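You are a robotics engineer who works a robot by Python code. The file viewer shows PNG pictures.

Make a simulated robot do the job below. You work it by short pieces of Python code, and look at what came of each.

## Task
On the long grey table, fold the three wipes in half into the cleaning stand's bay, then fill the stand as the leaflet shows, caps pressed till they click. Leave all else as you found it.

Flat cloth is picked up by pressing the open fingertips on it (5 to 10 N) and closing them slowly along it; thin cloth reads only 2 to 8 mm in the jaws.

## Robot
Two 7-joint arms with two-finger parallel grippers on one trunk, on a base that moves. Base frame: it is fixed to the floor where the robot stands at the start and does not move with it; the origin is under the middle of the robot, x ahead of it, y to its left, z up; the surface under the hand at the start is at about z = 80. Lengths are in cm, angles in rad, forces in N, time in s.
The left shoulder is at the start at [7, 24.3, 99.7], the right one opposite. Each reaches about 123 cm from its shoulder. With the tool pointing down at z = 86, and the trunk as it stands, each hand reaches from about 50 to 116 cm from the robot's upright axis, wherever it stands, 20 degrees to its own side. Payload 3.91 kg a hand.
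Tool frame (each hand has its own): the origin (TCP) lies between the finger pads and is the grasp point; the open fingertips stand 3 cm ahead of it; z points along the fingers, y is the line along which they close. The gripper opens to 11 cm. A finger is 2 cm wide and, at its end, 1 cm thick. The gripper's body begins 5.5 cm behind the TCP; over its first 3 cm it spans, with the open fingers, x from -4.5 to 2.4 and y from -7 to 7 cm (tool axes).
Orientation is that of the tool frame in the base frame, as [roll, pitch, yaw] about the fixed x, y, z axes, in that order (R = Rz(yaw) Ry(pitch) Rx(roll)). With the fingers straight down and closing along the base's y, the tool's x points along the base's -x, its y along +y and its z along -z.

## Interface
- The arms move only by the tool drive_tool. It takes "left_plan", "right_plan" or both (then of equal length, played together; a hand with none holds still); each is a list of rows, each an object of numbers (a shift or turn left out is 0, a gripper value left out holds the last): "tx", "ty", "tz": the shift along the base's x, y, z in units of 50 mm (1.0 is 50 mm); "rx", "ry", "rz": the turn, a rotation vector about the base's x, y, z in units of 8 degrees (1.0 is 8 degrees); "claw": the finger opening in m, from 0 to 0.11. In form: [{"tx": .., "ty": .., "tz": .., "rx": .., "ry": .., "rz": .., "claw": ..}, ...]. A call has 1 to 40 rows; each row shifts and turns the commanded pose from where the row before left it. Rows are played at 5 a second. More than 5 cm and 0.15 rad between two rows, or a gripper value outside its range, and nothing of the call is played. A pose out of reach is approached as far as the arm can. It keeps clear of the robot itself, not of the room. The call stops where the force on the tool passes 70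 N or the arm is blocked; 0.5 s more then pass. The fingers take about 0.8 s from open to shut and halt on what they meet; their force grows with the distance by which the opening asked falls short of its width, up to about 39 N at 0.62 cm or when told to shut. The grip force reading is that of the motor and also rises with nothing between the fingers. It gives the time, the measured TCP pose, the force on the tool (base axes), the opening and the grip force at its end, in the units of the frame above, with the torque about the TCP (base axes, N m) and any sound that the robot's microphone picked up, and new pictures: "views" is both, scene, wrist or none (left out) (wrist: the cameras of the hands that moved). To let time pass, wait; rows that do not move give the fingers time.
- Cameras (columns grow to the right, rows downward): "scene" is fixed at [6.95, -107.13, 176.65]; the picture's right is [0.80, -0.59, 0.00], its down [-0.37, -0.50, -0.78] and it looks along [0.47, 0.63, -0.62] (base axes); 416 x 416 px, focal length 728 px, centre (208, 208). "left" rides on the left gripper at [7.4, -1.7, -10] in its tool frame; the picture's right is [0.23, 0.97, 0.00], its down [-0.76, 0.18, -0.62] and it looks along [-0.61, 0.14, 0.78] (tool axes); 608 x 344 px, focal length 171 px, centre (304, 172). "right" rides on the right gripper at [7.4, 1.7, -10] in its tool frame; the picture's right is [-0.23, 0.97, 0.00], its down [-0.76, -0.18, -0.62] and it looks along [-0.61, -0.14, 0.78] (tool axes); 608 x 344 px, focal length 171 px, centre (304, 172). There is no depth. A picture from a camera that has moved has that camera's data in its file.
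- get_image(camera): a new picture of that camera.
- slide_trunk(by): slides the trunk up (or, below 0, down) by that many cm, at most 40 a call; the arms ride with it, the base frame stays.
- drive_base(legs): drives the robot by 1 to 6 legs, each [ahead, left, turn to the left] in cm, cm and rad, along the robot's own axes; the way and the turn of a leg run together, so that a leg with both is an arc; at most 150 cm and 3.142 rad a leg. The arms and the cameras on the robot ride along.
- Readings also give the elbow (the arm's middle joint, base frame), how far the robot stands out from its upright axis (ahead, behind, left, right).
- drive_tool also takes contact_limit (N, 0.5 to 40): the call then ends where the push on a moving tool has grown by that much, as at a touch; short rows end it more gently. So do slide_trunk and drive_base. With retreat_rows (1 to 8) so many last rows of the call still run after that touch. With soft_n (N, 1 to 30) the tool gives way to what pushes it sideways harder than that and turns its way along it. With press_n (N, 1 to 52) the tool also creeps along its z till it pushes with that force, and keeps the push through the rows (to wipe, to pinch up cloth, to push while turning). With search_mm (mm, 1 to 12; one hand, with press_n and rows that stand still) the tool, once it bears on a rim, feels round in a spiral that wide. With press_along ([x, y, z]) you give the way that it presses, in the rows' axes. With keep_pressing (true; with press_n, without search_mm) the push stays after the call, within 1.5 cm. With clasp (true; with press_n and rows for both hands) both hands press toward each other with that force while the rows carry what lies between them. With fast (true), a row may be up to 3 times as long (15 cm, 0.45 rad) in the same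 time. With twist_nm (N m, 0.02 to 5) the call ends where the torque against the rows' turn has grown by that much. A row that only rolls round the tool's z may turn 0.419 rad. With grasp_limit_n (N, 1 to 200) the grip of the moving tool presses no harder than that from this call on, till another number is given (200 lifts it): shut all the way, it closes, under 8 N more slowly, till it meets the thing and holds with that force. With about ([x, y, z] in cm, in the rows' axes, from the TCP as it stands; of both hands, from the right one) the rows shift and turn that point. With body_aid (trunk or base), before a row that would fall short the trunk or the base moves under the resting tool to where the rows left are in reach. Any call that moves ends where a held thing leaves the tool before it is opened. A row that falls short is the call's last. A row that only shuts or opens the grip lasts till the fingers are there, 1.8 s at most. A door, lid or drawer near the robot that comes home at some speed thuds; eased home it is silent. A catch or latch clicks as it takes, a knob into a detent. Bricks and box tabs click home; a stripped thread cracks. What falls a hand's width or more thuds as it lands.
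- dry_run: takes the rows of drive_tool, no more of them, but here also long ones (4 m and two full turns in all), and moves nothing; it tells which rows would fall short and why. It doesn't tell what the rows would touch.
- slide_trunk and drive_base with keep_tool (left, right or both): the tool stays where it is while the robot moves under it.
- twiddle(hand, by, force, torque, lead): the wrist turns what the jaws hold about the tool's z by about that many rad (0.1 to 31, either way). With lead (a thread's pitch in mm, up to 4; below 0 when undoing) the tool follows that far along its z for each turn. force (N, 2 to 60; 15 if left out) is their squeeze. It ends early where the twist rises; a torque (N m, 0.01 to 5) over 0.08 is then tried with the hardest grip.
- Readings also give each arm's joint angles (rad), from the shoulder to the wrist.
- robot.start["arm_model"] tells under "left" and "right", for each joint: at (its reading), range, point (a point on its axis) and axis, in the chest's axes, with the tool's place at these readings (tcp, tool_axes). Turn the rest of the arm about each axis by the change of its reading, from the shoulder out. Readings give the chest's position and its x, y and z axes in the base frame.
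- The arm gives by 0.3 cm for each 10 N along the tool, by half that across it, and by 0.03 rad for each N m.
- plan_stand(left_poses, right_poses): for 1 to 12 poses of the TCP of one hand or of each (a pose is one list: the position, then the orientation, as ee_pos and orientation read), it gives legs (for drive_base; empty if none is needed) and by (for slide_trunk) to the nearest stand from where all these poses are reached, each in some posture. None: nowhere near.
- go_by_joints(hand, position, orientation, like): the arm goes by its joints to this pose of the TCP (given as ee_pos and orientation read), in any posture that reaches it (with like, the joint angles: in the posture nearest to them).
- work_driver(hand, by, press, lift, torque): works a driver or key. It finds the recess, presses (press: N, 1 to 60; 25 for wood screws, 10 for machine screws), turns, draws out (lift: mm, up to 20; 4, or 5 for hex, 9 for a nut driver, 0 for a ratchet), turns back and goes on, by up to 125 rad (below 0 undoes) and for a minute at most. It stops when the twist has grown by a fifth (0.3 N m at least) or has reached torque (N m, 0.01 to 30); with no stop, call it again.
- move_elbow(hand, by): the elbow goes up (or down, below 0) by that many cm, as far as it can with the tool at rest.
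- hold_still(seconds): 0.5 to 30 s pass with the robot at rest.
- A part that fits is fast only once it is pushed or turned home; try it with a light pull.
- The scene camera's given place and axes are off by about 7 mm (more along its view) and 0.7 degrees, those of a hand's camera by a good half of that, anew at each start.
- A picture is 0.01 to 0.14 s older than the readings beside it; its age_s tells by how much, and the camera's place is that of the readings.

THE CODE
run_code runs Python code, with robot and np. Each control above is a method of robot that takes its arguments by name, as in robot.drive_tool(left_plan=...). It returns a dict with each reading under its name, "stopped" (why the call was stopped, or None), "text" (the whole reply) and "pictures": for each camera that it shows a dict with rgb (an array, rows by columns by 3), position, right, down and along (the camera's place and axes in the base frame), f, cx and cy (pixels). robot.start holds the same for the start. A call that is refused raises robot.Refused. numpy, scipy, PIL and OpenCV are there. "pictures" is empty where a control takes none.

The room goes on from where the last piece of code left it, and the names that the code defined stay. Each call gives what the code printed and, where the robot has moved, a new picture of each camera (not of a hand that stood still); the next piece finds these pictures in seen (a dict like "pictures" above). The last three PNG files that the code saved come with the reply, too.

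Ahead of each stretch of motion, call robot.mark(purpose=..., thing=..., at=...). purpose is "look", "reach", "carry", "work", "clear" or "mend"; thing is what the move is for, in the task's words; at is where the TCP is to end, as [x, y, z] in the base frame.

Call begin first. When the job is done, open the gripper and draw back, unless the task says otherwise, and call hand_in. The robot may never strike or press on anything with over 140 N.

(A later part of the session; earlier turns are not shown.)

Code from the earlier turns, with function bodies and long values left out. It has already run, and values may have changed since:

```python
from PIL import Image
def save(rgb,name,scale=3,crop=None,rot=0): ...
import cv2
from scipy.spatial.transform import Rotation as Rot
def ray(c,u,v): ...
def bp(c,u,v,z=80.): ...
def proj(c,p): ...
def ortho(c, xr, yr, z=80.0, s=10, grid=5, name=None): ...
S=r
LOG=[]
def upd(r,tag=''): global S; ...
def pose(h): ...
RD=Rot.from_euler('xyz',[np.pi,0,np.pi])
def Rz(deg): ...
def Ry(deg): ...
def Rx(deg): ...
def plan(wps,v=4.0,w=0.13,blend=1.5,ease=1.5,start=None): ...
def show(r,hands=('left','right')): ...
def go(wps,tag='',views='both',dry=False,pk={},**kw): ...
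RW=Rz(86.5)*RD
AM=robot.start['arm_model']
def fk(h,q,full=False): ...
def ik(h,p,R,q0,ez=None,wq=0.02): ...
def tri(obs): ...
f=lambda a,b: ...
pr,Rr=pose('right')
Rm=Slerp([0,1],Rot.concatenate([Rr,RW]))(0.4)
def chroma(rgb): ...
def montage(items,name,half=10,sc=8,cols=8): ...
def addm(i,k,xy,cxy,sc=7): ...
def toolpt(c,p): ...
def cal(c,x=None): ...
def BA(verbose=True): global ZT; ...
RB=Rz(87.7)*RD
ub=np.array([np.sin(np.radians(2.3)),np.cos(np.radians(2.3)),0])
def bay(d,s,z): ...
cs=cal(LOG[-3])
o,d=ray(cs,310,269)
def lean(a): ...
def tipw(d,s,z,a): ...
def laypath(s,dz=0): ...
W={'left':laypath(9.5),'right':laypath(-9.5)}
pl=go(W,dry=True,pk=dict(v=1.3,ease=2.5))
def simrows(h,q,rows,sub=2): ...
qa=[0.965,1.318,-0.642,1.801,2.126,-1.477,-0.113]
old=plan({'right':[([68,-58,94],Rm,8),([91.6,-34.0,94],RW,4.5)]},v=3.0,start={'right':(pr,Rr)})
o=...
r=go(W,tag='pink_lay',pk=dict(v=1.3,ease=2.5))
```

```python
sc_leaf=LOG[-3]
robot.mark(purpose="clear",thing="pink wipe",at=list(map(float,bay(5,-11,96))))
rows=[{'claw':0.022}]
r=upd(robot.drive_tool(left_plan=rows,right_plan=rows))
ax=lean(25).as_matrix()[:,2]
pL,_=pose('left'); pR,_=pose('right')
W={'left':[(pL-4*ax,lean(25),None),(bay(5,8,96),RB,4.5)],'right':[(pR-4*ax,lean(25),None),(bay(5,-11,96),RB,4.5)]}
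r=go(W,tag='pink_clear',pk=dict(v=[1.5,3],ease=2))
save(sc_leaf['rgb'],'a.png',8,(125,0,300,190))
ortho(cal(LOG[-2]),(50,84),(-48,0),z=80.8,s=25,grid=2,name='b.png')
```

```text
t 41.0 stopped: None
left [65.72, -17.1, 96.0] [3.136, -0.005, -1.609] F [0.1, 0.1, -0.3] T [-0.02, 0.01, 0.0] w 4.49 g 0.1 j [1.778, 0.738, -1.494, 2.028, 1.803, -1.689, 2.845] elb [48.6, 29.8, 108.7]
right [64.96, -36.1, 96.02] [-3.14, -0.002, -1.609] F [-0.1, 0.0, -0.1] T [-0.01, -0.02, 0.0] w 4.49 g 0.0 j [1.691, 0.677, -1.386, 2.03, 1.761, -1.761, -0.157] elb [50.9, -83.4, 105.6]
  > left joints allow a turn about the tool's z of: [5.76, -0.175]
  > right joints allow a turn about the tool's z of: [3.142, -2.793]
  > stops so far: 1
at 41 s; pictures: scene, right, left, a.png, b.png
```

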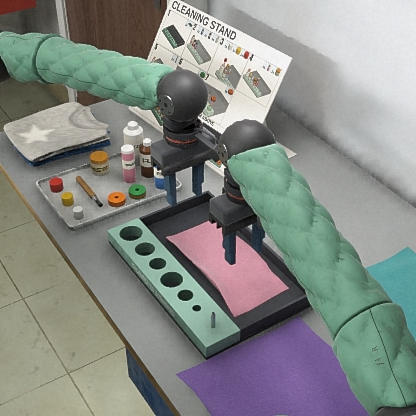

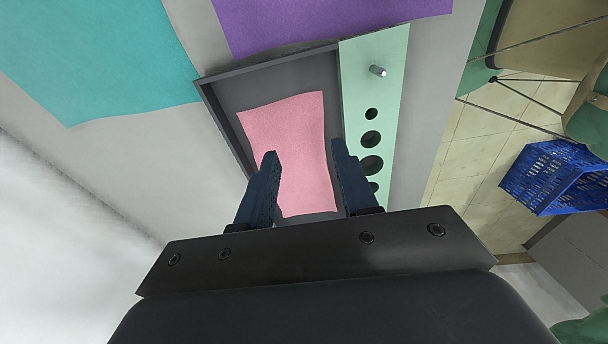

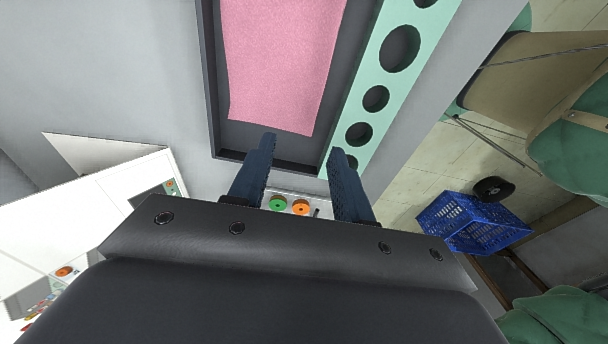

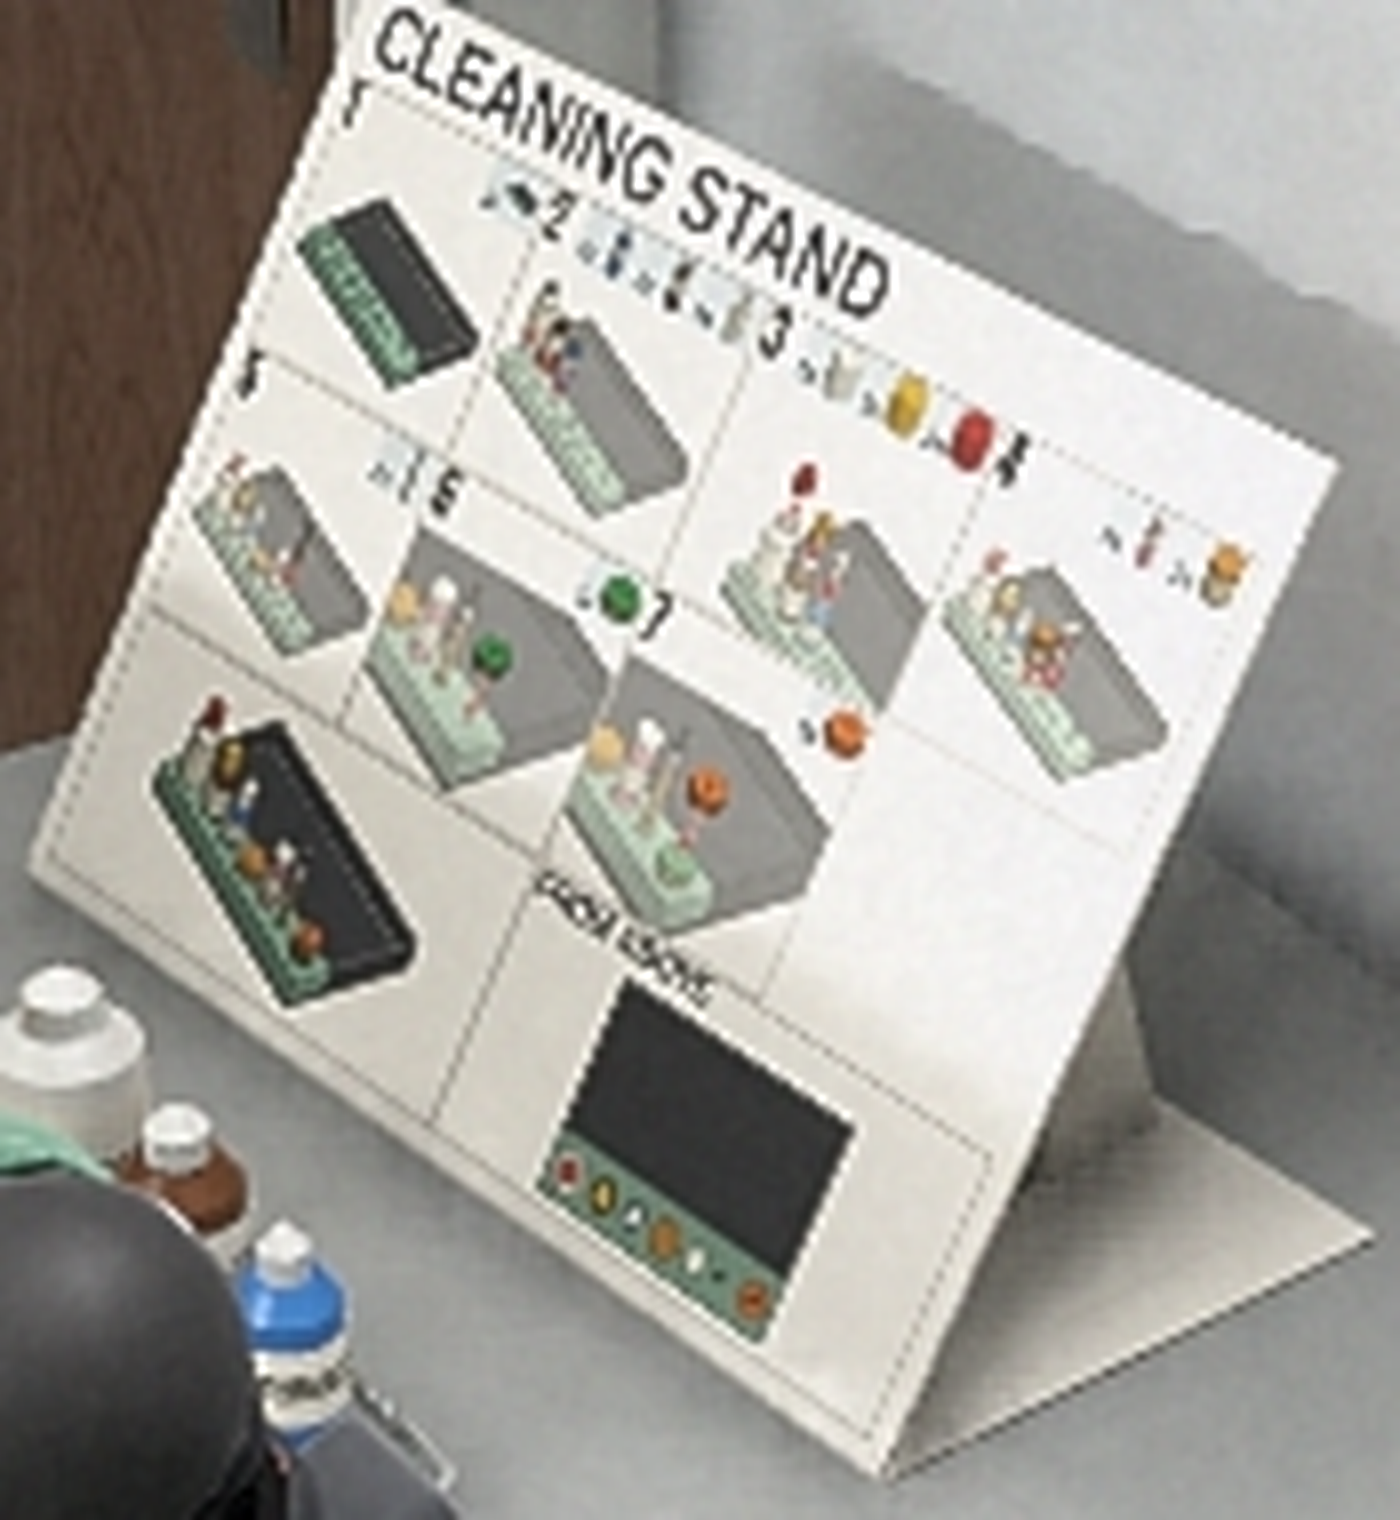

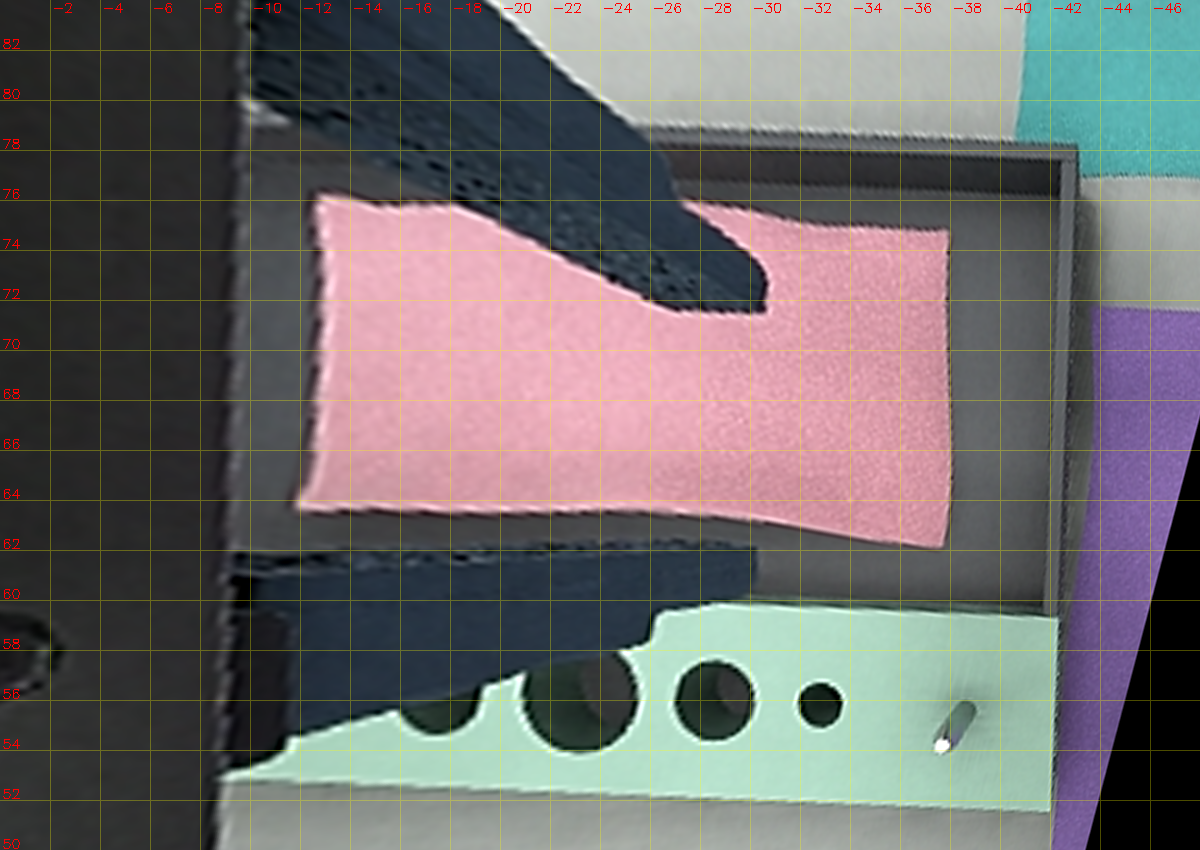

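```python
from matplotlib.path import Path as MP
```

```text
Traceback (most recent call last):
  File "code25", line 2, in <module>
    from matplotlib.path import Path as MP
ModuleNotFoundError: No module named 'matplotlib'
at 41 s; pictures: none, as the robot has not moved
```

```python
MASK={}
m=np.ones((344,608),np.uint8)
cv2.fillPoly(m,[np.array([(60,344),(130,295),(165,240),(450,203),(500,262),(565,344)]),np.array([(228,228),(262,150),(280,150),(276,228)]),np.array([(330,135),(348,138),(388,210),(345,215)])],0); MASK['right']=m
MASK['left']=m[:,::-1].copy()
CT={}
for h,i in (('right',10),('left',11)):
    c=cal(LOG[i]); Rt=Rot.from_euler('xyz',c['ori']).as_matrix()
    CT[h]=(Rt.T@(c['position']-c['ee']),Rt.T@np.stack([c['right'],c['down'],c['along']],1))
def vcam(h,p,R):
    Rm_=R.as_matrix(); A=Rm_@CT[h][1]
    return dict(position=np.array(p)+Rm_@CT[h][0],right=A[:,0],down=A[:,1],along=A[:,2],f=170.6,cx=304.,cy=172.)
def vis(h,p,R,P):
    c=vcam(h,p,R); zz=(P-c['position'])@c['along']; uv=proj(c,P)
    ok=(zz>1)&(uv[:,0]>2)&(uv[:,0]<606)&(uv[:,1]>2)&(uv[:,1]<342)
    u=np.clip(uv[:,0],0,607).astype(int); v=np.clip(uv[:,1],0,343).astype(int)
    return ok&(MASK[h][v,u]>0)
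Z=np.array([[x,y,z] for x in (45,60,75,90) for y in (-105,-90) for z in (95,110,125,135)]+[[90,-68,z] for z in (115,128)],float)
rng=np.random.default_rng(0)
for h,wr in (('right',[68,-40,113]),('left',[68,-18,113])):
    best=[]
    for rv in rng.normal(size=(12000,3)):
        rv=rv/np.linalg.norm(rv)*rng.uniform(0.6,2.2); R=Rot.from_rotvec(rv)*RB
        p=np.array(wr)+19*R.as_matrix()[:,2]
        best.append((vis(h,p,R,Z).mean(),np.linalg.norm(rv),rv,p))
    for th in (0.7,0.85,0.97):
        b=sorted([x for x in best if x[0]>=th],key=lambda x:x[1])[:2]
        for x in b: print(h,th,round(x[0],2),round(x[1],2),x[2].round(2),x[3].round(0))
```

```text
right 0.7 0.71 1.51 [-1.35  0.08 -0.68] [ 60. -57. 108.]
right 0.7 0.74 1.54 [-1.44  0.1  -0.55] [ 61. -57. 110.]
right 0.85 0.88 1.74 [-1.68 -0.26 -0.34] [ 67. -59. 115.]
right 0.85 0.94 1.77 [-1.76  0.16  0.08] [ 67. -59. 117.]
left 0.7 0.74 1.5 [-1.33  0.13  0.67] [ 73. -36. 108.]
left 0.7 0.74 1.5 [-1.41 -0.02  0.51] [ 74. -36. 110.]
left 0.85 0.85 1.59 [-1.39 -0.16  0.74] [ 78. -34. 109.]
left 0.85 0.88 1.62 [-1.24  0.16  1.03] [ 76. -34. 106.]
left 0.97 1.0 1.69 [-1.61 -0.43  0.25] [ 76. -35. 115.]
left 0.97 0.97 1.7 [-1.65 -0.38  0.2 ] [ 75. -36. 115.]
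at 41 s; pictures: none, as the robot has not moved
```

```python
def wr2tcp(w,R): return np.array(w,float)+19*R.as_matrix()[:,2]
Rl=lambda a: Rx(-a)*RB
W={'left':[(wr2tcp([77,-15,115],Rl(25)),Rl(25),None),(wr2tcp([84,-14,115],Rl(60)),Rl(60),None),(wr2tcp([85,-14,114],Rl(103)),Rl(103),None)]}
print(vis('left',W['left'][-1][0],Rl(103),Z).mean(),W['left'][-1][0])
pl=go(W,dry=True,pk=dict(v=4,w=0.14))
o=simrows('left',S['left_joint angles'],pl['left_plan'])
for q,pts in o[::4]+o[-1:]: print(q.round(2),pts[3].round(0),pts[4].round(0),pts[5].round(0))
```

```text
0.9411764705882353 [ 85.         -32.51303123 118.27407003]
15 rows: every row is in reach
[ 1.77  0.73 -1.48  2.    1.81 -1.66  2.83] [ 49.  30. 108.] [ 57.  16. 111.] [ 66. -16. 116.]
[ 1.62  0.66 -1.32  1.74  1.9  -1.34  2.63] [ 52.  27. 102.] [ 62.  15. 107.] [ 77. -14. 116.]
[ 1.47  0.57 -1.11  1.59  2.08 -1.04  2.48] [54. 23. 96.] [ 66.  13. 102.] [ 83. -13. 116.]
[ 1.3   0.48 -0.85  1.57  2.28 -0.79  2.32] [55. 19. 88.] [67. 10. 96.] [ 84. -13. 115.]
[ 1.24  0.42 -0.76  1.57  2.33 -0.72  2.26] [56. 16. 86.] [67.  8. 94.] [ 84. -14. 114.]
at 41 s; pictures: scene
```

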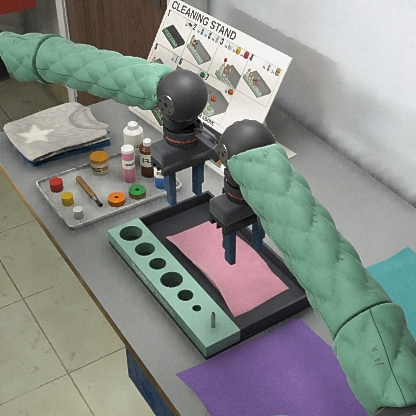

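```python
def fkJ(h,q):
    m=AM[h]; R=np.eye(3); t=np.zeros(3); pts=[]; axs=[]
    for i in range(7):
        a=np.array(m['axis'][i]); a=a/np.linalg.norm(a); p=np.array(m['point'][i])
        pts.append(R@p+t); axs.append(R@a)
        Ri=cv2.Rodrigues(a*(q[i]-m['at'][i]))[0]
        t=R@(p-Ri@p)+t; R=R@Ri
    C=np.array(S['chest axes']).T; c0=np.array(S['chest position'])
    tcp=c0+C@(R@np.array(m['tcp'])+t); Rt=C@R@np.array(m['tool_axes']).T
    pts=c0+np.array(pts)@C.T; axs=np.array(axs)@C.T
    J=np.vstack([np.cross(axs,tcp-pts).T,30*axs.T])
    return tcp,Rt,pts,J
def simrows(h,q,rows,sub=1):
    q=np.array(q,float); p,R,_,_=fkJ(h,q); out=[]
    for row in rows:
        for _ in range(sub):
            p=p+5*np.array([row.get(k,0) for k in ('tx','ty','tz')])/sub
            R=cv2.Rodrigues(np.radians(8)*np.array([row.get(k,0) for k in ('rx','ry','rz')],float)/sub)[0]@R
            for it in range(2):
                t,Rt,pts,J=fkJ(h,q); e=np.r_[p-t,30*cv2.Rodrigues(R@Rt.T)[0].ravel()]
                q=q+J.T@np.linalg.solve(J@J.T+0.5*np.eye(6),e)
        out.append((q.copy(),fkJ(h,q)[2]))
    return out
def simchk(h,rows,q=None):
    o=simrows(h,S[h+'_joint angles'] if q is None else q,rows); Q=np.array([a for a,_ in o]); E=np.array([b[3] for _,b in o]); rg=np.array(AM[h]['range'])
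    return min((Q-rg[:,0]).min(),(rg[:,1]-Q).min()),E[:,2].min(),E[-1],Q[-1]
for h,wr in (('right',[74,-44,113]),('left',[84,-16,114])):
    cand=[]
    for rv in rng.normal(size=(20000,3)):
        rv=rv/np.linalg.norm(rv)*rng.uniform(1.2,2.6); R=Rot.from_rotvec(rv)*RB
        p=wr2tcp(wr,R); vv=vis(h,p,R,Z).mean()
        if vv>0.75: cand.append((np.linalg.norm(rv),vv,rv,p,R))
    cand.sort(key=lambda x:x[0]); n=0
    for a,vv,rv,p,R in cand[:400]:
        rows=plan({h:[(p,R,None)]},v=5,w=0.25,ease=0.5)[h+'_plan']
        mg,ez,el,q=simchk(h,rows)
        if mg>0.03 and ez>(101 if h=='left' else 98):
            print(h,round(a,2),round(vv,2),rv.round(2),p.round(0),round(mg,2),round(ez),el.round(0),q.round(2)); n+=1
            if n>5: break
    print(h,len(cand))
```

```text
right 295
left 1338
at 41 s; pictures: none, as the robot has not moved
```

```python
for i,d in enumerate(LOG): print(i,d['cam'],d['tag'],end=' | ')
cr=cal(LOG[-2])
a=ortho(cal(LOG[5]),(42,106),(-72,-36),z=80.15,s=16,grid=2)
b=ortho(cal(LOG[7]),(42,106),(-72,-36),z=80.15,s=16,grid=2)
c_=ortho(cr,(42,106),(-72,-36),z=80.15,s=16,grid=2)
Image.fromarray(np.hstack([a,b,c_])).save('a.png')
Image.fromarray(np.hstack([ortho(cal(LOG[1]),(42,106),(-72,-36),z=80.15,s=16,grid=2),ortho(cal(LOG[10]),(42,106),(-72,-36),z=80.15,s=16,grid=2)])).save('b.png')
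```

```text
0 scene start | 1 right start | 2 left start | 3 scene base | 4 scene blocked | 5 right blocked | 6 left blocked | 7 scene lower | 8 right lower | 9 scene pink_hover | 10 right pink_hover | 11 left pink_hover | 12 scene pink_press | 13 right pink_press | 14 left pink_press | 15 scene pink_pinch | 16 right pink_pinch | 17 left pink_pinch | 18 scene pink_lift | 19 right pink_lift | 20 left pink_lift | 21 scene pink_lay | 22 right pink_lay | 23 left pink_lay | 24 scene pink_clear | 25 right pink_clear | 26 left pink_clear |
at 41 s; pictures: a.png, b.png
```

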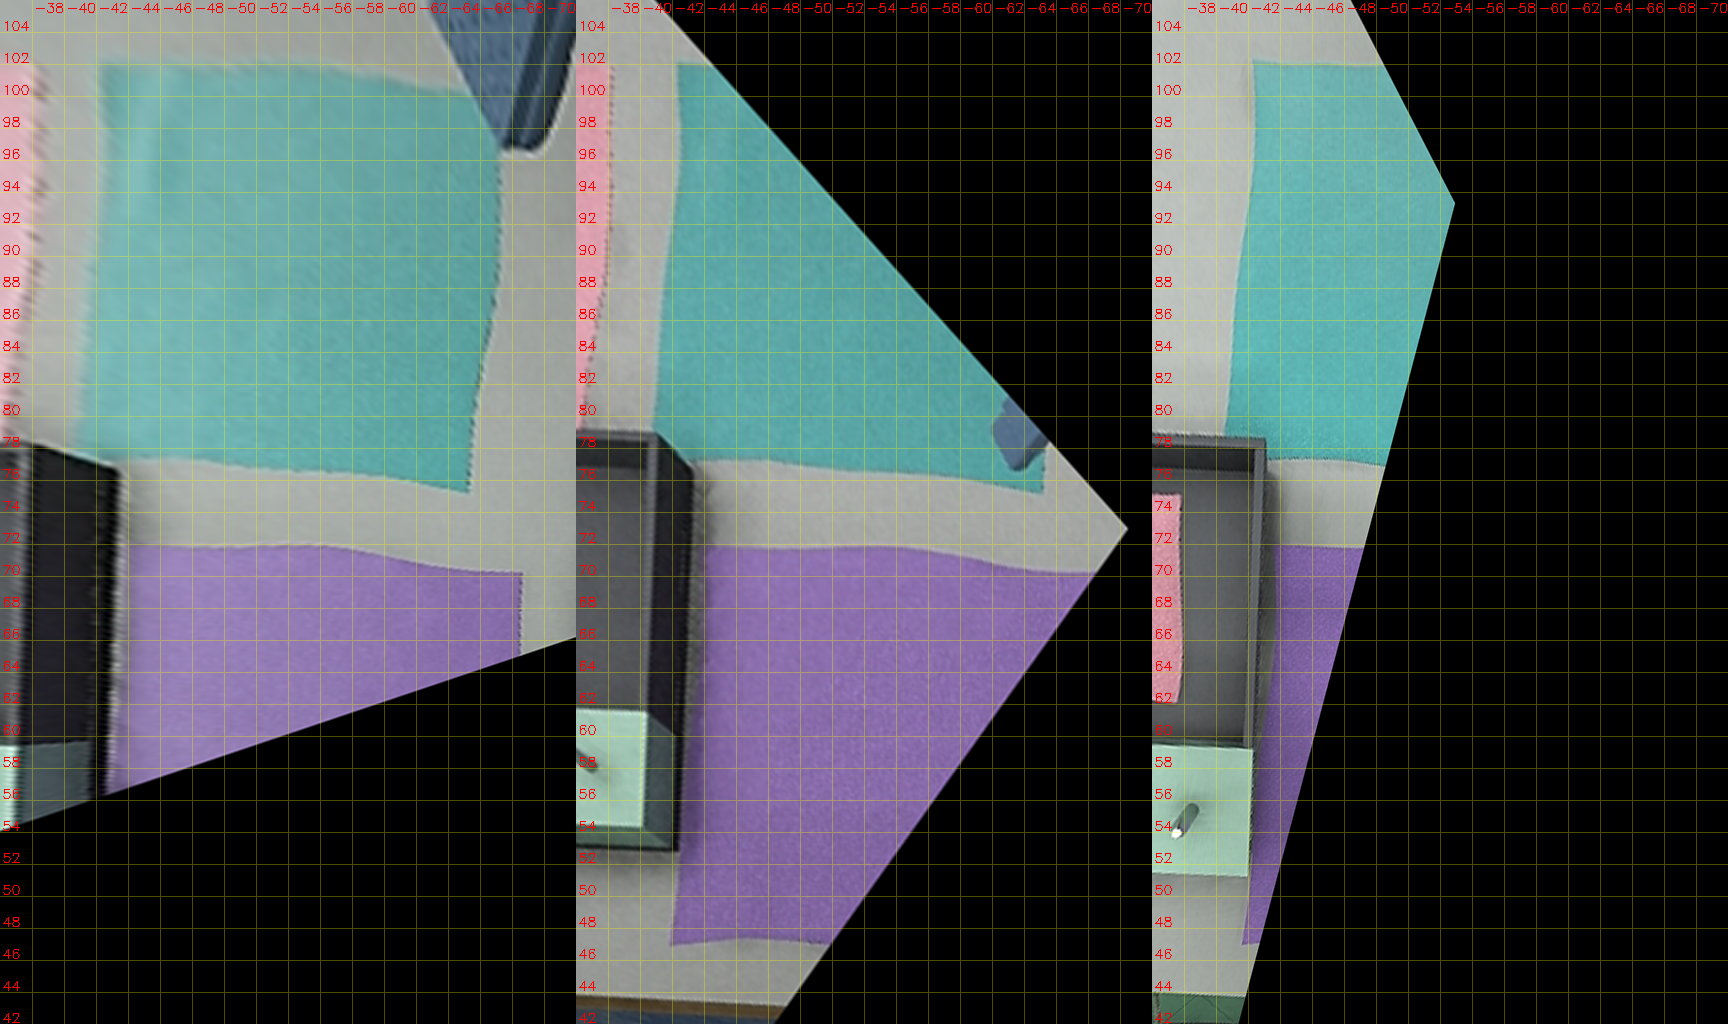

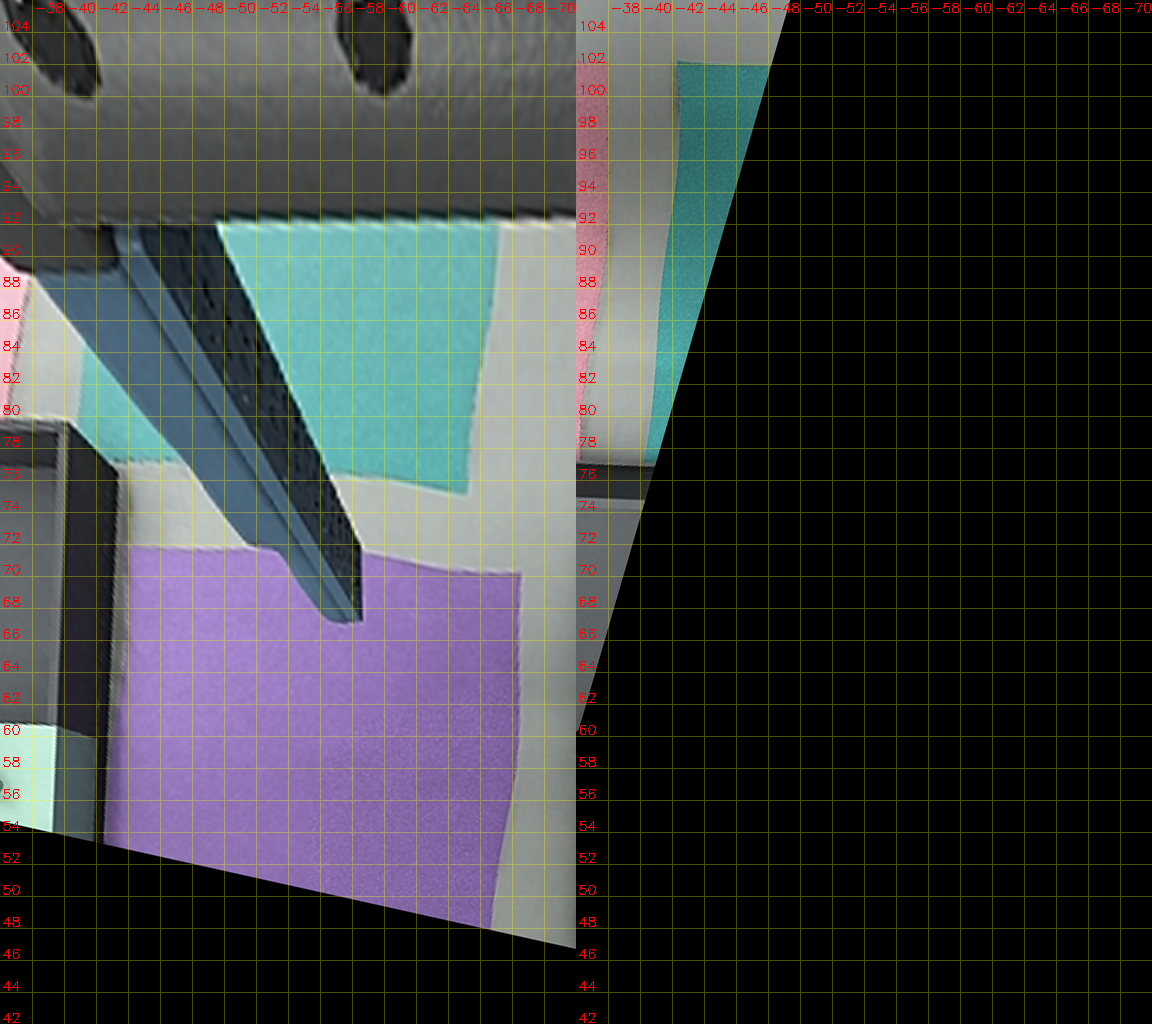

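```python
gl=np.array([89.55,-44.5]); gr=np.array([88.0,-63.5]); RT=Rz(85.5)*RD
W={'left':[([gl[0]-6,gl[1]+7,92],RT,None),([*gl,87],RT,None),([*gl,83.6],RT,None)],'right':[([gr[0]-6,gr[1]+7,92],RT,None),([*gr,87],RT,None),([*gr,83.6],RT,None)]}
PK=dict(v=[3.2,2.5,1.5],ease=2)
pl=go(W,dry=True,pk=PK)
for h in W:
    o=simrows(h,S[h+'_joint angles'],pl[h+'_plan'])
    for q,pts in o[::4]+o[-1:]: print(h,q.round(2),pts[3].round(0),pts[4].round(0),pts[5].round(0))
```

```text
18 rows: every row is in reach
left [ 1.78  0.73 -1.5   2.02  1.8  -1.69  2.84] [ 49.  30. 108.] [ 57.  16. 111.] [ 65. -17. 115.]
left [ 1.75  0.53 -1.52  1.8   1.75 -1.66  2.79] [ 55.  21. 108.] [ 63.   7. 110.] [ 73. -25. 114.]
left [ 1.72  0.33 -1.55  1.52  1.7  -1.64  2.7 ] [ 59.  11. 107.] [ 68.  -3. 109.] [ 80. -34. 112.]
left [ 1.68  0.15 -1.58  1.26  1.67 -1.61  2.6 ] [ 61.   1. 105.] [ 71. -11. 107.] [ 86. -42. 108.]
left [ 1.64  0.09 -1.6   1.16  1.63 -1.57  2.56] [ 61.  -2. 103.] [ 72. -14. 103.] [ 89. -44. 103.]
left [ 1.63  0.09 -1.6   1.16  1.63 -1.57  2.56] [ 61.  -2. 103.] [ 72. -14. 103.] [ 89. -44. 103.]
right [ 1.69  0.68 -1.39  2.02  1.76 -1.76 -0.17] [ 51. -83. 106.] [ 58. -69. 109.] [ 64. -36. 116.]
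right [ 1.66  0.78 -1.4   1.91  1.7  -1.76 -0.38] [ 48. -87. 104.] [ 58. -75. 108.] [ 71. -44. 114.]
right [ 1.63  0.84 -1.42  1.74  1.64 -1.75 -0.6 ] [ 46. -90. 103.] [ 58. -80. 106.] [ 79. -53. 112.]
right [ 1.6   0.85 -1.44  1.57  1.58 -1.71 -0.78] [ 45. -90. 101.] [ 60. -83. 104.] [ 85. -60. 108.]
right [ 1.55  0.85 -1.46  1.51  1.54 -1.65 -0.84] [ 45. -90.  99.] [ 60. -83. 101.] [ 87. -63. 104.]
right [ 1.55  0.86 -1.46  1.51  1.54 -1.65 -0.84] [ 45. -90.  99.] [ 60. -83. 100.] [ 87. -63. 103.]
at 41 s; pictures: scene
```

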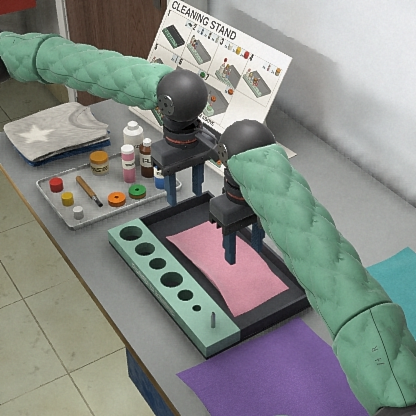

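```python
robot.mark(purpose="reach",thing="teal wipe",at=[88.0,-63.5,83.1])
r=go(W,tag='teal_down',pk=PK)
a=ortho(cal(LOG[-2]),(72,106),(-72,-36),z=80.15,s=20,grid=2); b=ortho(cal(LOG[-1]),(72,106),(-72,-36),z=80.15,s=20,grid=2)
Image.fromarray(np.hstack([b,a])).save('a.png')
```

```text
t 45.7 stopped: None
left [89.62, -44.43, 83.58] [-3.135, 0.005, -1.653] F [0.1, 0.0, -0.1] T [0.0, 0.01, 0.01] w 4.49 g 0.1 j [1.648, 0.099, -1.613, 1.169, 1.639, -1.562, 2.559] elb [61.1, -2.1, 103.5]
right [88.01, -63.52, 83.56] [3.138, 0.002, -1.646] F [0.0, -0.1, 0.1] T [0.01, -0.01, -0.01] w 4.49 g 0.0 j [1.557, 0.852, -1.47, 1.511, 1.55, -1.656, -0.841] elb [45.2, -90.6, 99.3]
  > left joints allow a turn about the tool's z of: [5.411, -0.349]
  > right joints allow a turn about the tool's z of: [3.84, -2.094]
  > stops so far: 1
at 46 s; pictures: scene, right, left, a.png
```

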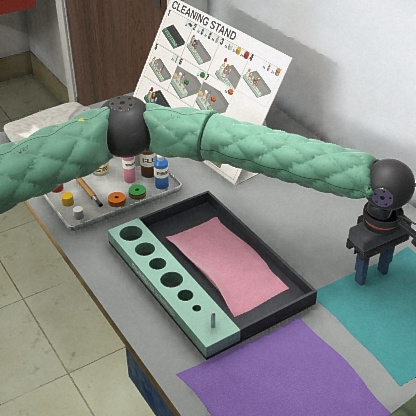

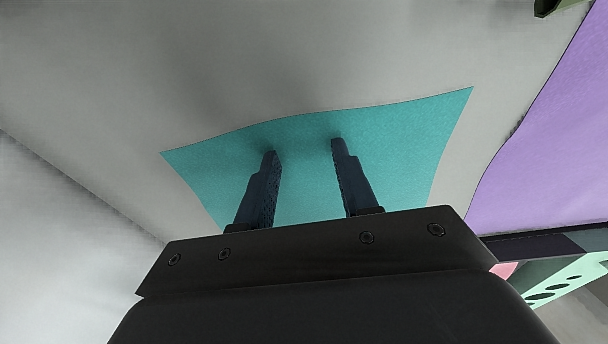

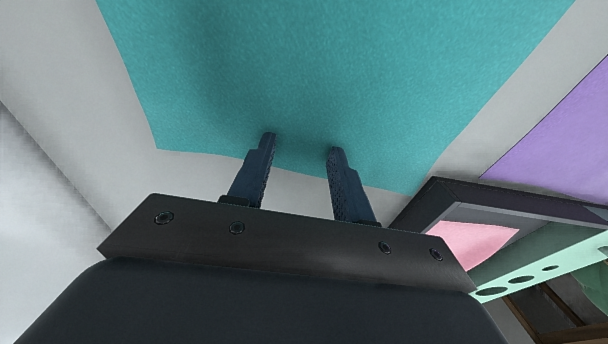

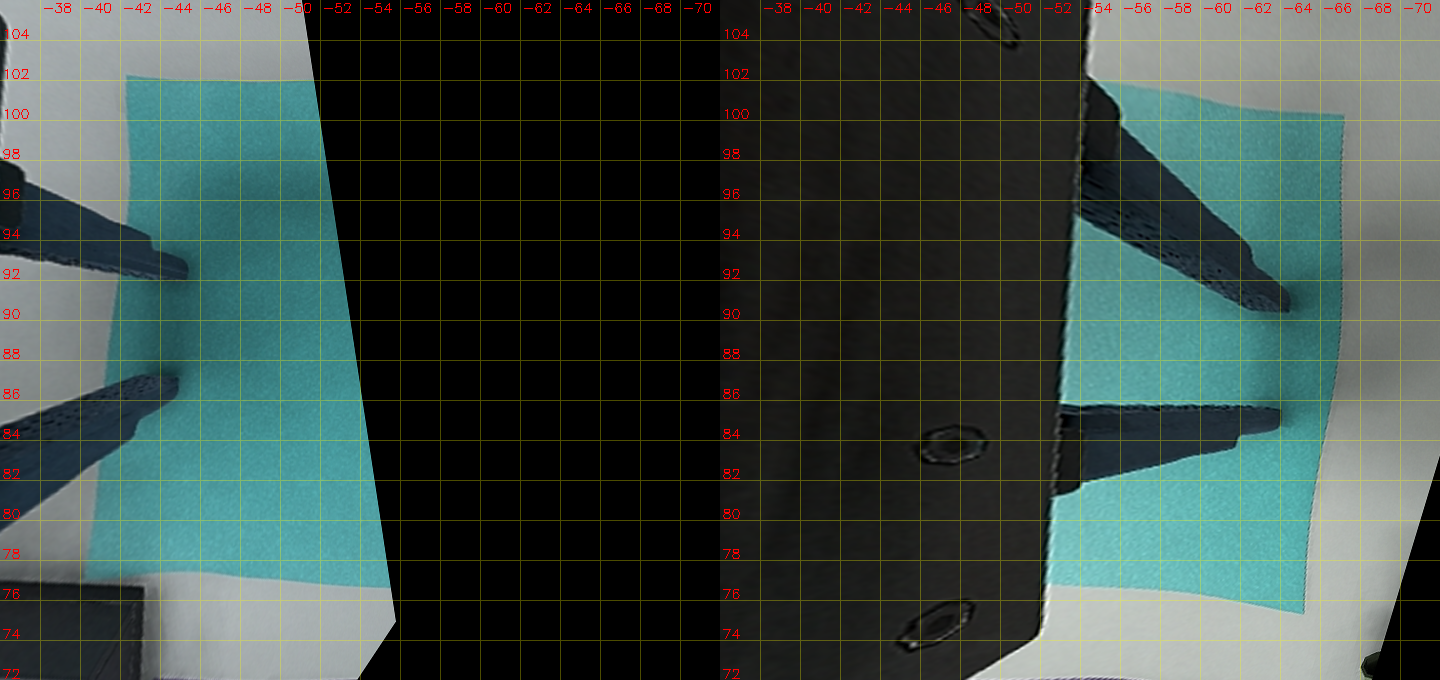

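```python
robot.mark(purpose="work",thing="teal wipe",at=[88.0,-63.5,83.1])
rows=[{}]*5+[{'claw':c/100} for c in (3.7,2.9,2.2,1.5,0.8,0.0)]+[{'claw':0.0}]
r=upd(robot.drive_tool(left_plan=rows,right_plan=rows,press_n=7,views='both'),'teal_pinch'); show(r)
save(r['pictures']['right']['rgb'],'a.png',8,(480,0,608,80))
```

```text
t 54.5 stopped: None
left [89.54, -44.49, 83.19] [-3.135, 0.002, -1.651] F [-2.1, -0.4, 7.6] T [0.02, 0.1, 0.01] w 0.0 g 11.6 j [1.637, 0.098, -1.606, 1.164, 1.63, -1.56, 2.557] elb [61.1, -2.2, 102.9]
right [88.06, -63.48, 83.12] [3.142, 0.002, -1.649] F [-1.3, 1.2, 7.3] T [-0.03, 0.05, 0.02] w 0.7 g 9.2 j [1.545, 0.85, -1.463, 1.508, 1.541, -1.651, -0.84] elb [45.3, -90.5, 98.9]
  > left joints allow a turn about the tool's z of: [5.411, -0.349]
  > right joints allow a turn about the tool's z of: [3.84, -2.094]
  > stops so far: 1
at 55 s; pictures: scene, right, left, a.png
```

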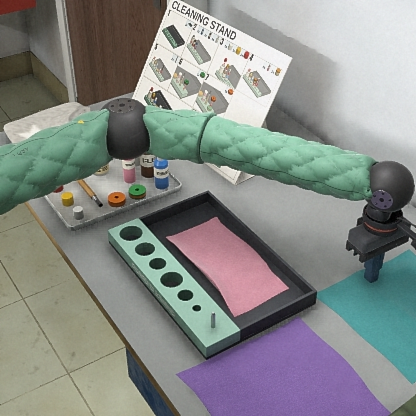

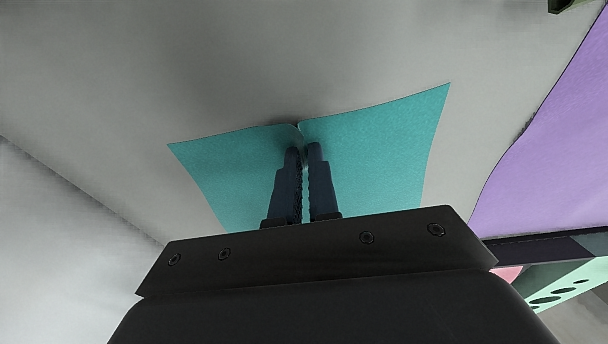

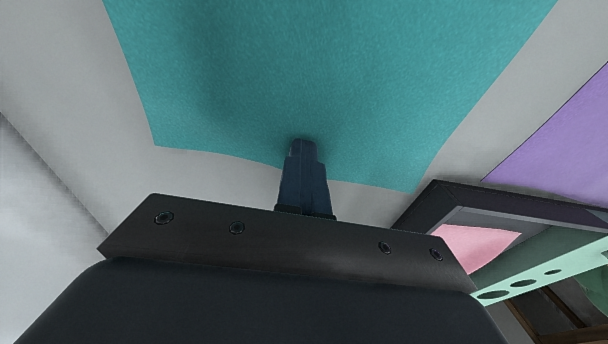

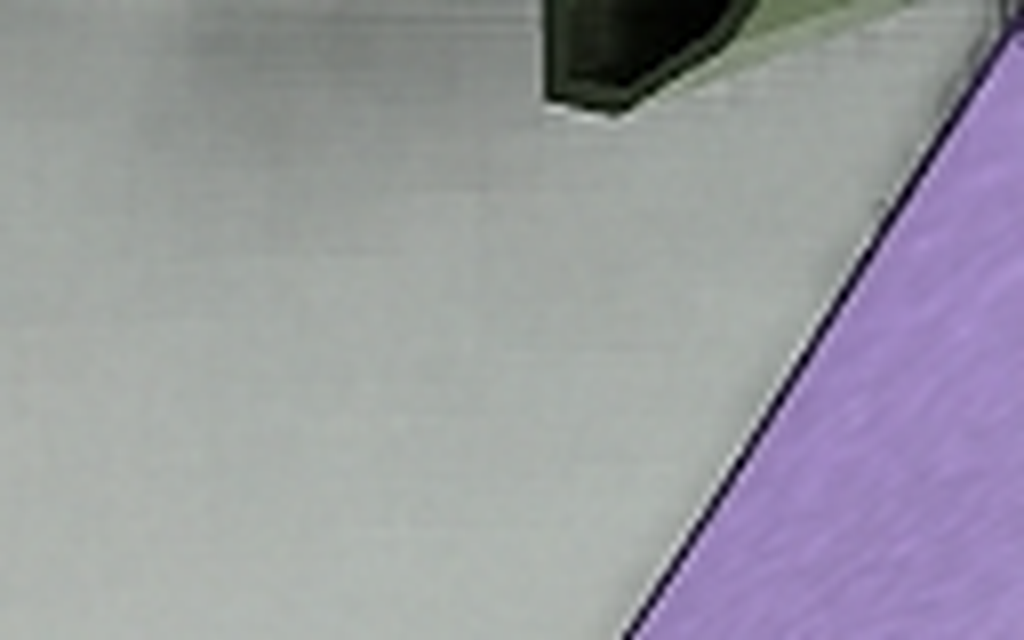

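```python
r1=robot.get_image(camera='right'); print(r1['text'])
r2=robot.get_image(camera='left')
upd({**S,'pictures':{'right':r1['pictures']['right'],'left':r2['pictures']['left']}},'teal_pinch2')
a=ortho(cal(LOG[-2]),(72,106),(-72,-36),z=80.15,s=20,grid=2); b=ortho(cal(LOG[-1]),(72,106),(-72,-36),z=80.15,s=20,grid=2)
Image.fromarray(np.hstack([b,a])).save('a.png')
g=lambda x:(255*(x/255.)**0.65).astype(np.uint8)
save(g(LOG[-2]['rgb']),'b.png',8,(230,100,380,230))
save(g(LOG[-1]['rgb']),'c.png',8,(230,100,380,230))
```

```text
taken
at 55 s; pictures: a.png, b.png, c.png
```

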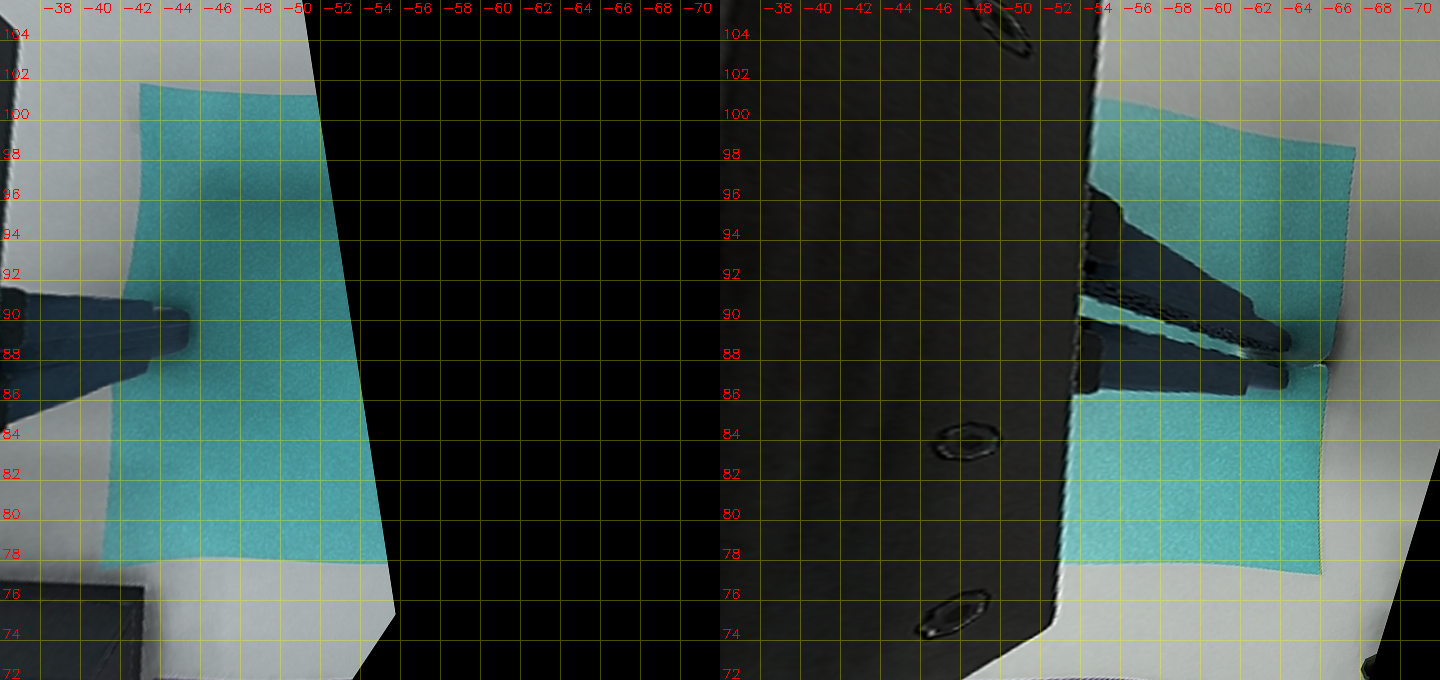

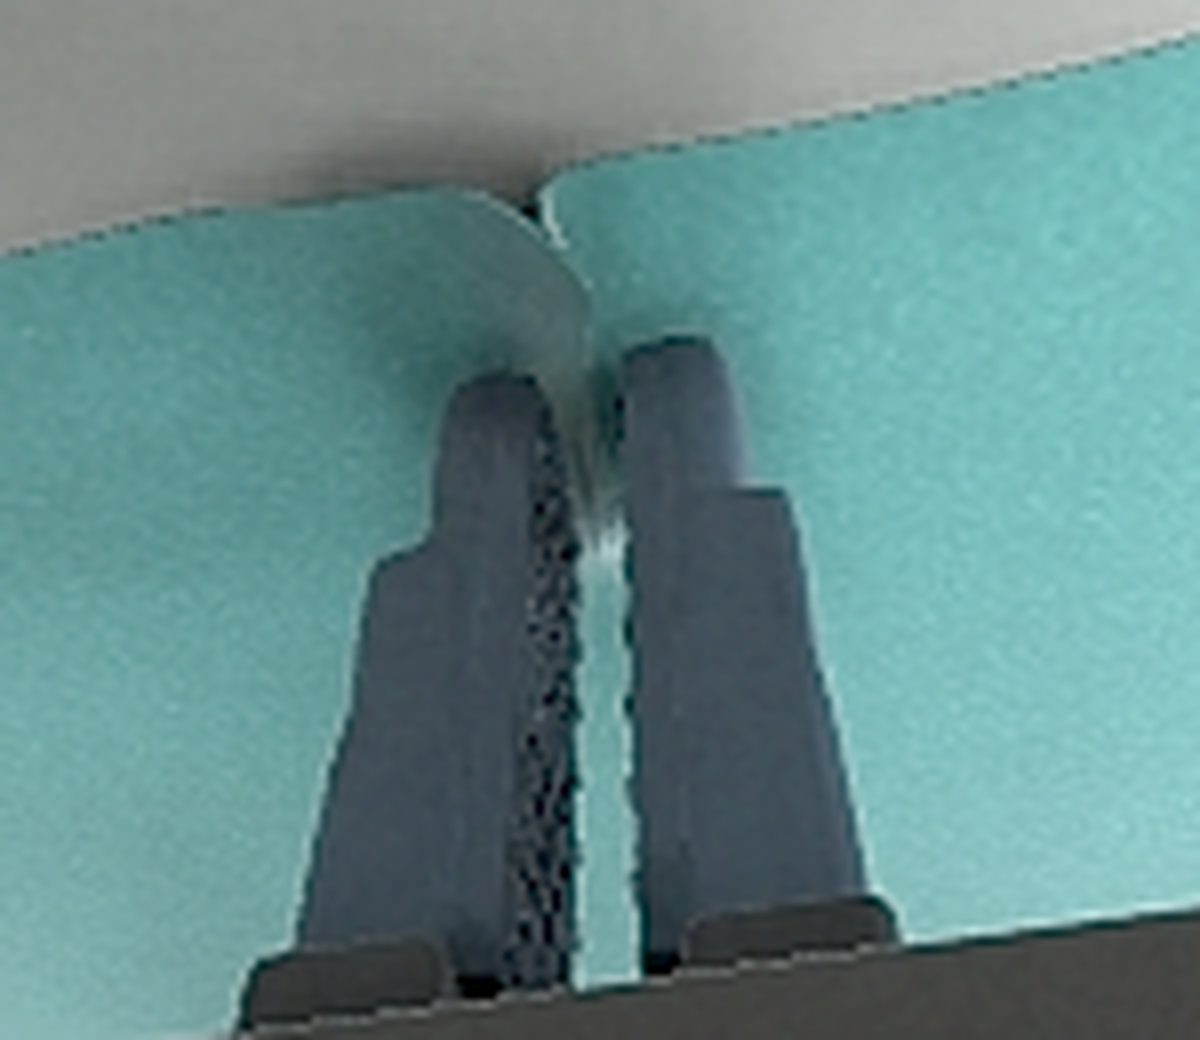

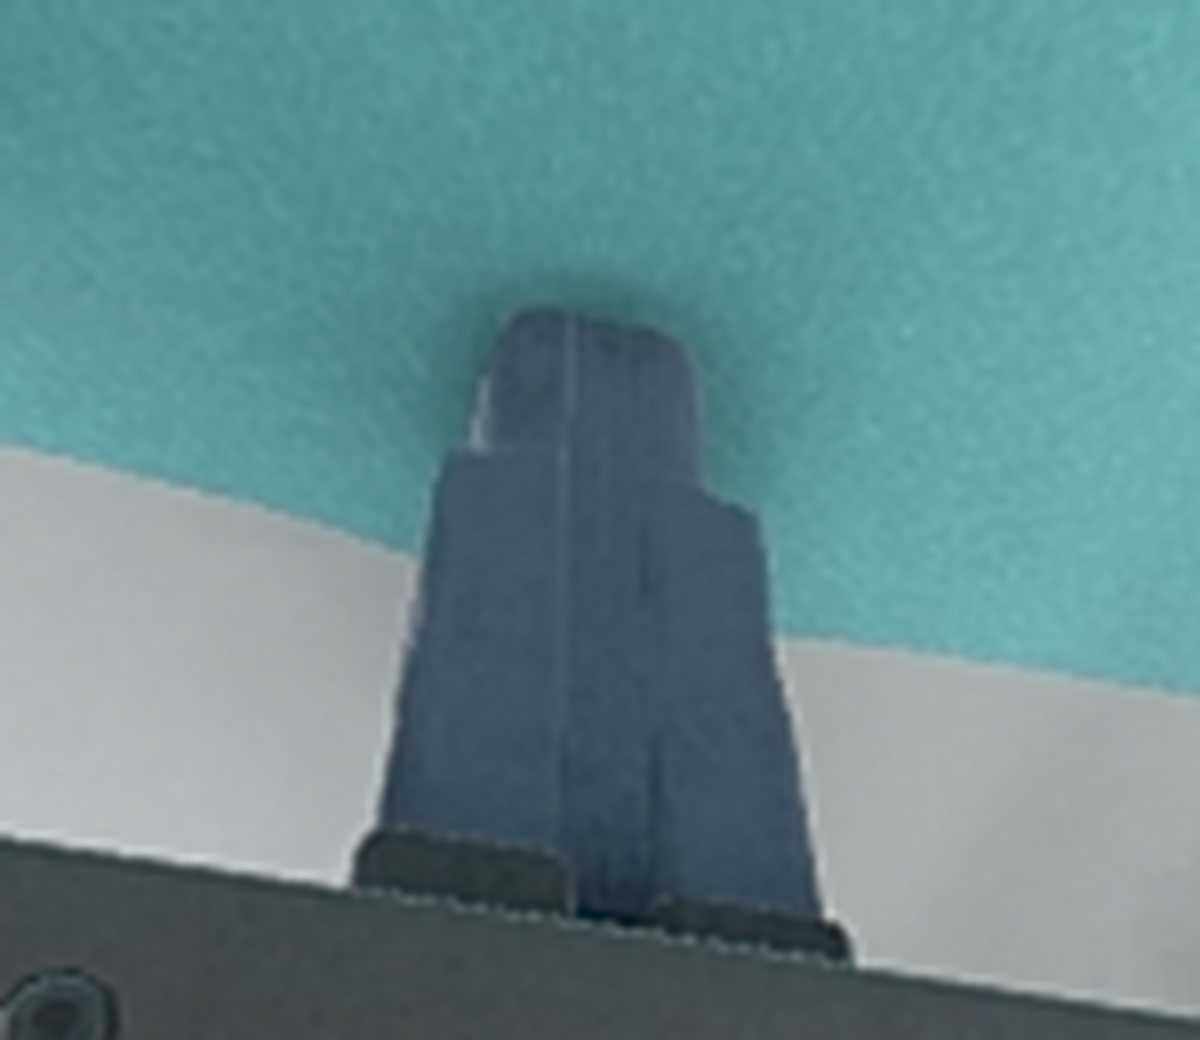

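```python
r=upd(robot.hold_still(seconds=0.5)); show(r)
```

```text
t 55.0 stopped: None
left [89.54, -44.49, 83.19] [-3.135, 0.002, -1.651] F [-2.2, -0.6, 7.7] T [0.04, 0.1, 0.01] w 0.0 g 12.5 j [1.637, 0.098, -1.606, 1.164, 1.63, -1.56, 2.557] elb [61.1, -2.2, 102.9]
right [88.06, -63.48, 83.12] [3.142, 0.002, -1.649] F [-1.2, 1.3, 7.3] T [-0.03, 0.06, 0.02] w 0.7 g 8.5 j [1.545, 0.85, -1.463, 1.508, 1.541, -1.651, -0.84] elb [45.3, -90.5, 98.9]
  > stops so far: 1
at 55 s; pictures: scene
```

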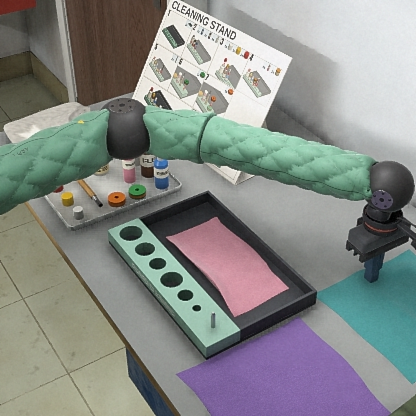

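```python
robot.mark(purpose="mend",thing="teal wipe",at=[89.7,-44.8,83.2])
L=[{'tz':0.24},{'tx':0.03,'ty':-0.06,'claw':0.047},{'claw':0.047},{'tz':-0.13}]
R_=[{'claw':0.0}]*4
r=upd(robot.drive_tool(left_plan=L,right_plan=R_,views='wrist'),'teal_re'); show(r)
r=upd(robot.drive_tool(left_plan=[{}]*5,press_n=8)); show(r)
```

```text
t 56.3 stopped: None
left [89.66, -44.73, 83.39] [-3.14, 0.003, -1.651] F [0.1, -0.1, -0.1] T [0.03, 0.0, 0.01] w 4.73 g 0.1 j [1.637, 0.093, -1.599, 1.155, 1.628, -1.571, 2.555] elb [61.1, -2.6, 102.9]
right [88.07, -63.49, 83.12] [3.14, 0.002, -1.649] F [-1.9, 1.2, 7.5] T [-0.03, 0.08, 0.0] w 0.7 g 8.8 j [1.545, 0.85, -1.463, 1.51, 1.541, -1.653, -0.838] elb [45.3, -90.5, 98.9]
  > left joints allow a turn about the tool's z of: [5.411, -0.524]
  > right joints allow a turn about the tool's z of: [3.84, -2.094]
  > stops so far: 1
t 57.4 stopped: None
left [89.68, -44.78, 83.2] [-3.14, 0.005, -1.651] F [-1.0, 1.4, 9.0] T [0.08, 0.07, 0.01] w 4.7 g 0.1 j [1.632, 0.089, -1.599, 1.15, 1.625, -1.571, 2.553] elb [61.1, -2.7, 102.7]
right [88.06, -63.48, 83.12] [3.142, 0.002, -1.649] F [-1.2, 0.8, 7.5] T [-0.05, 0.04, 0.0] w 0.7 g 8.3 j [1.545, 0.85, -1.463, 1.508, 1.539, -1.651, -0.84] elb [45.3, -90.5, 98.9]
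  > left joints allow a turn about the tool's z of: [5.411, -0.524]
  > stops so far: 1
at 57 s; pictures: scene, left
```

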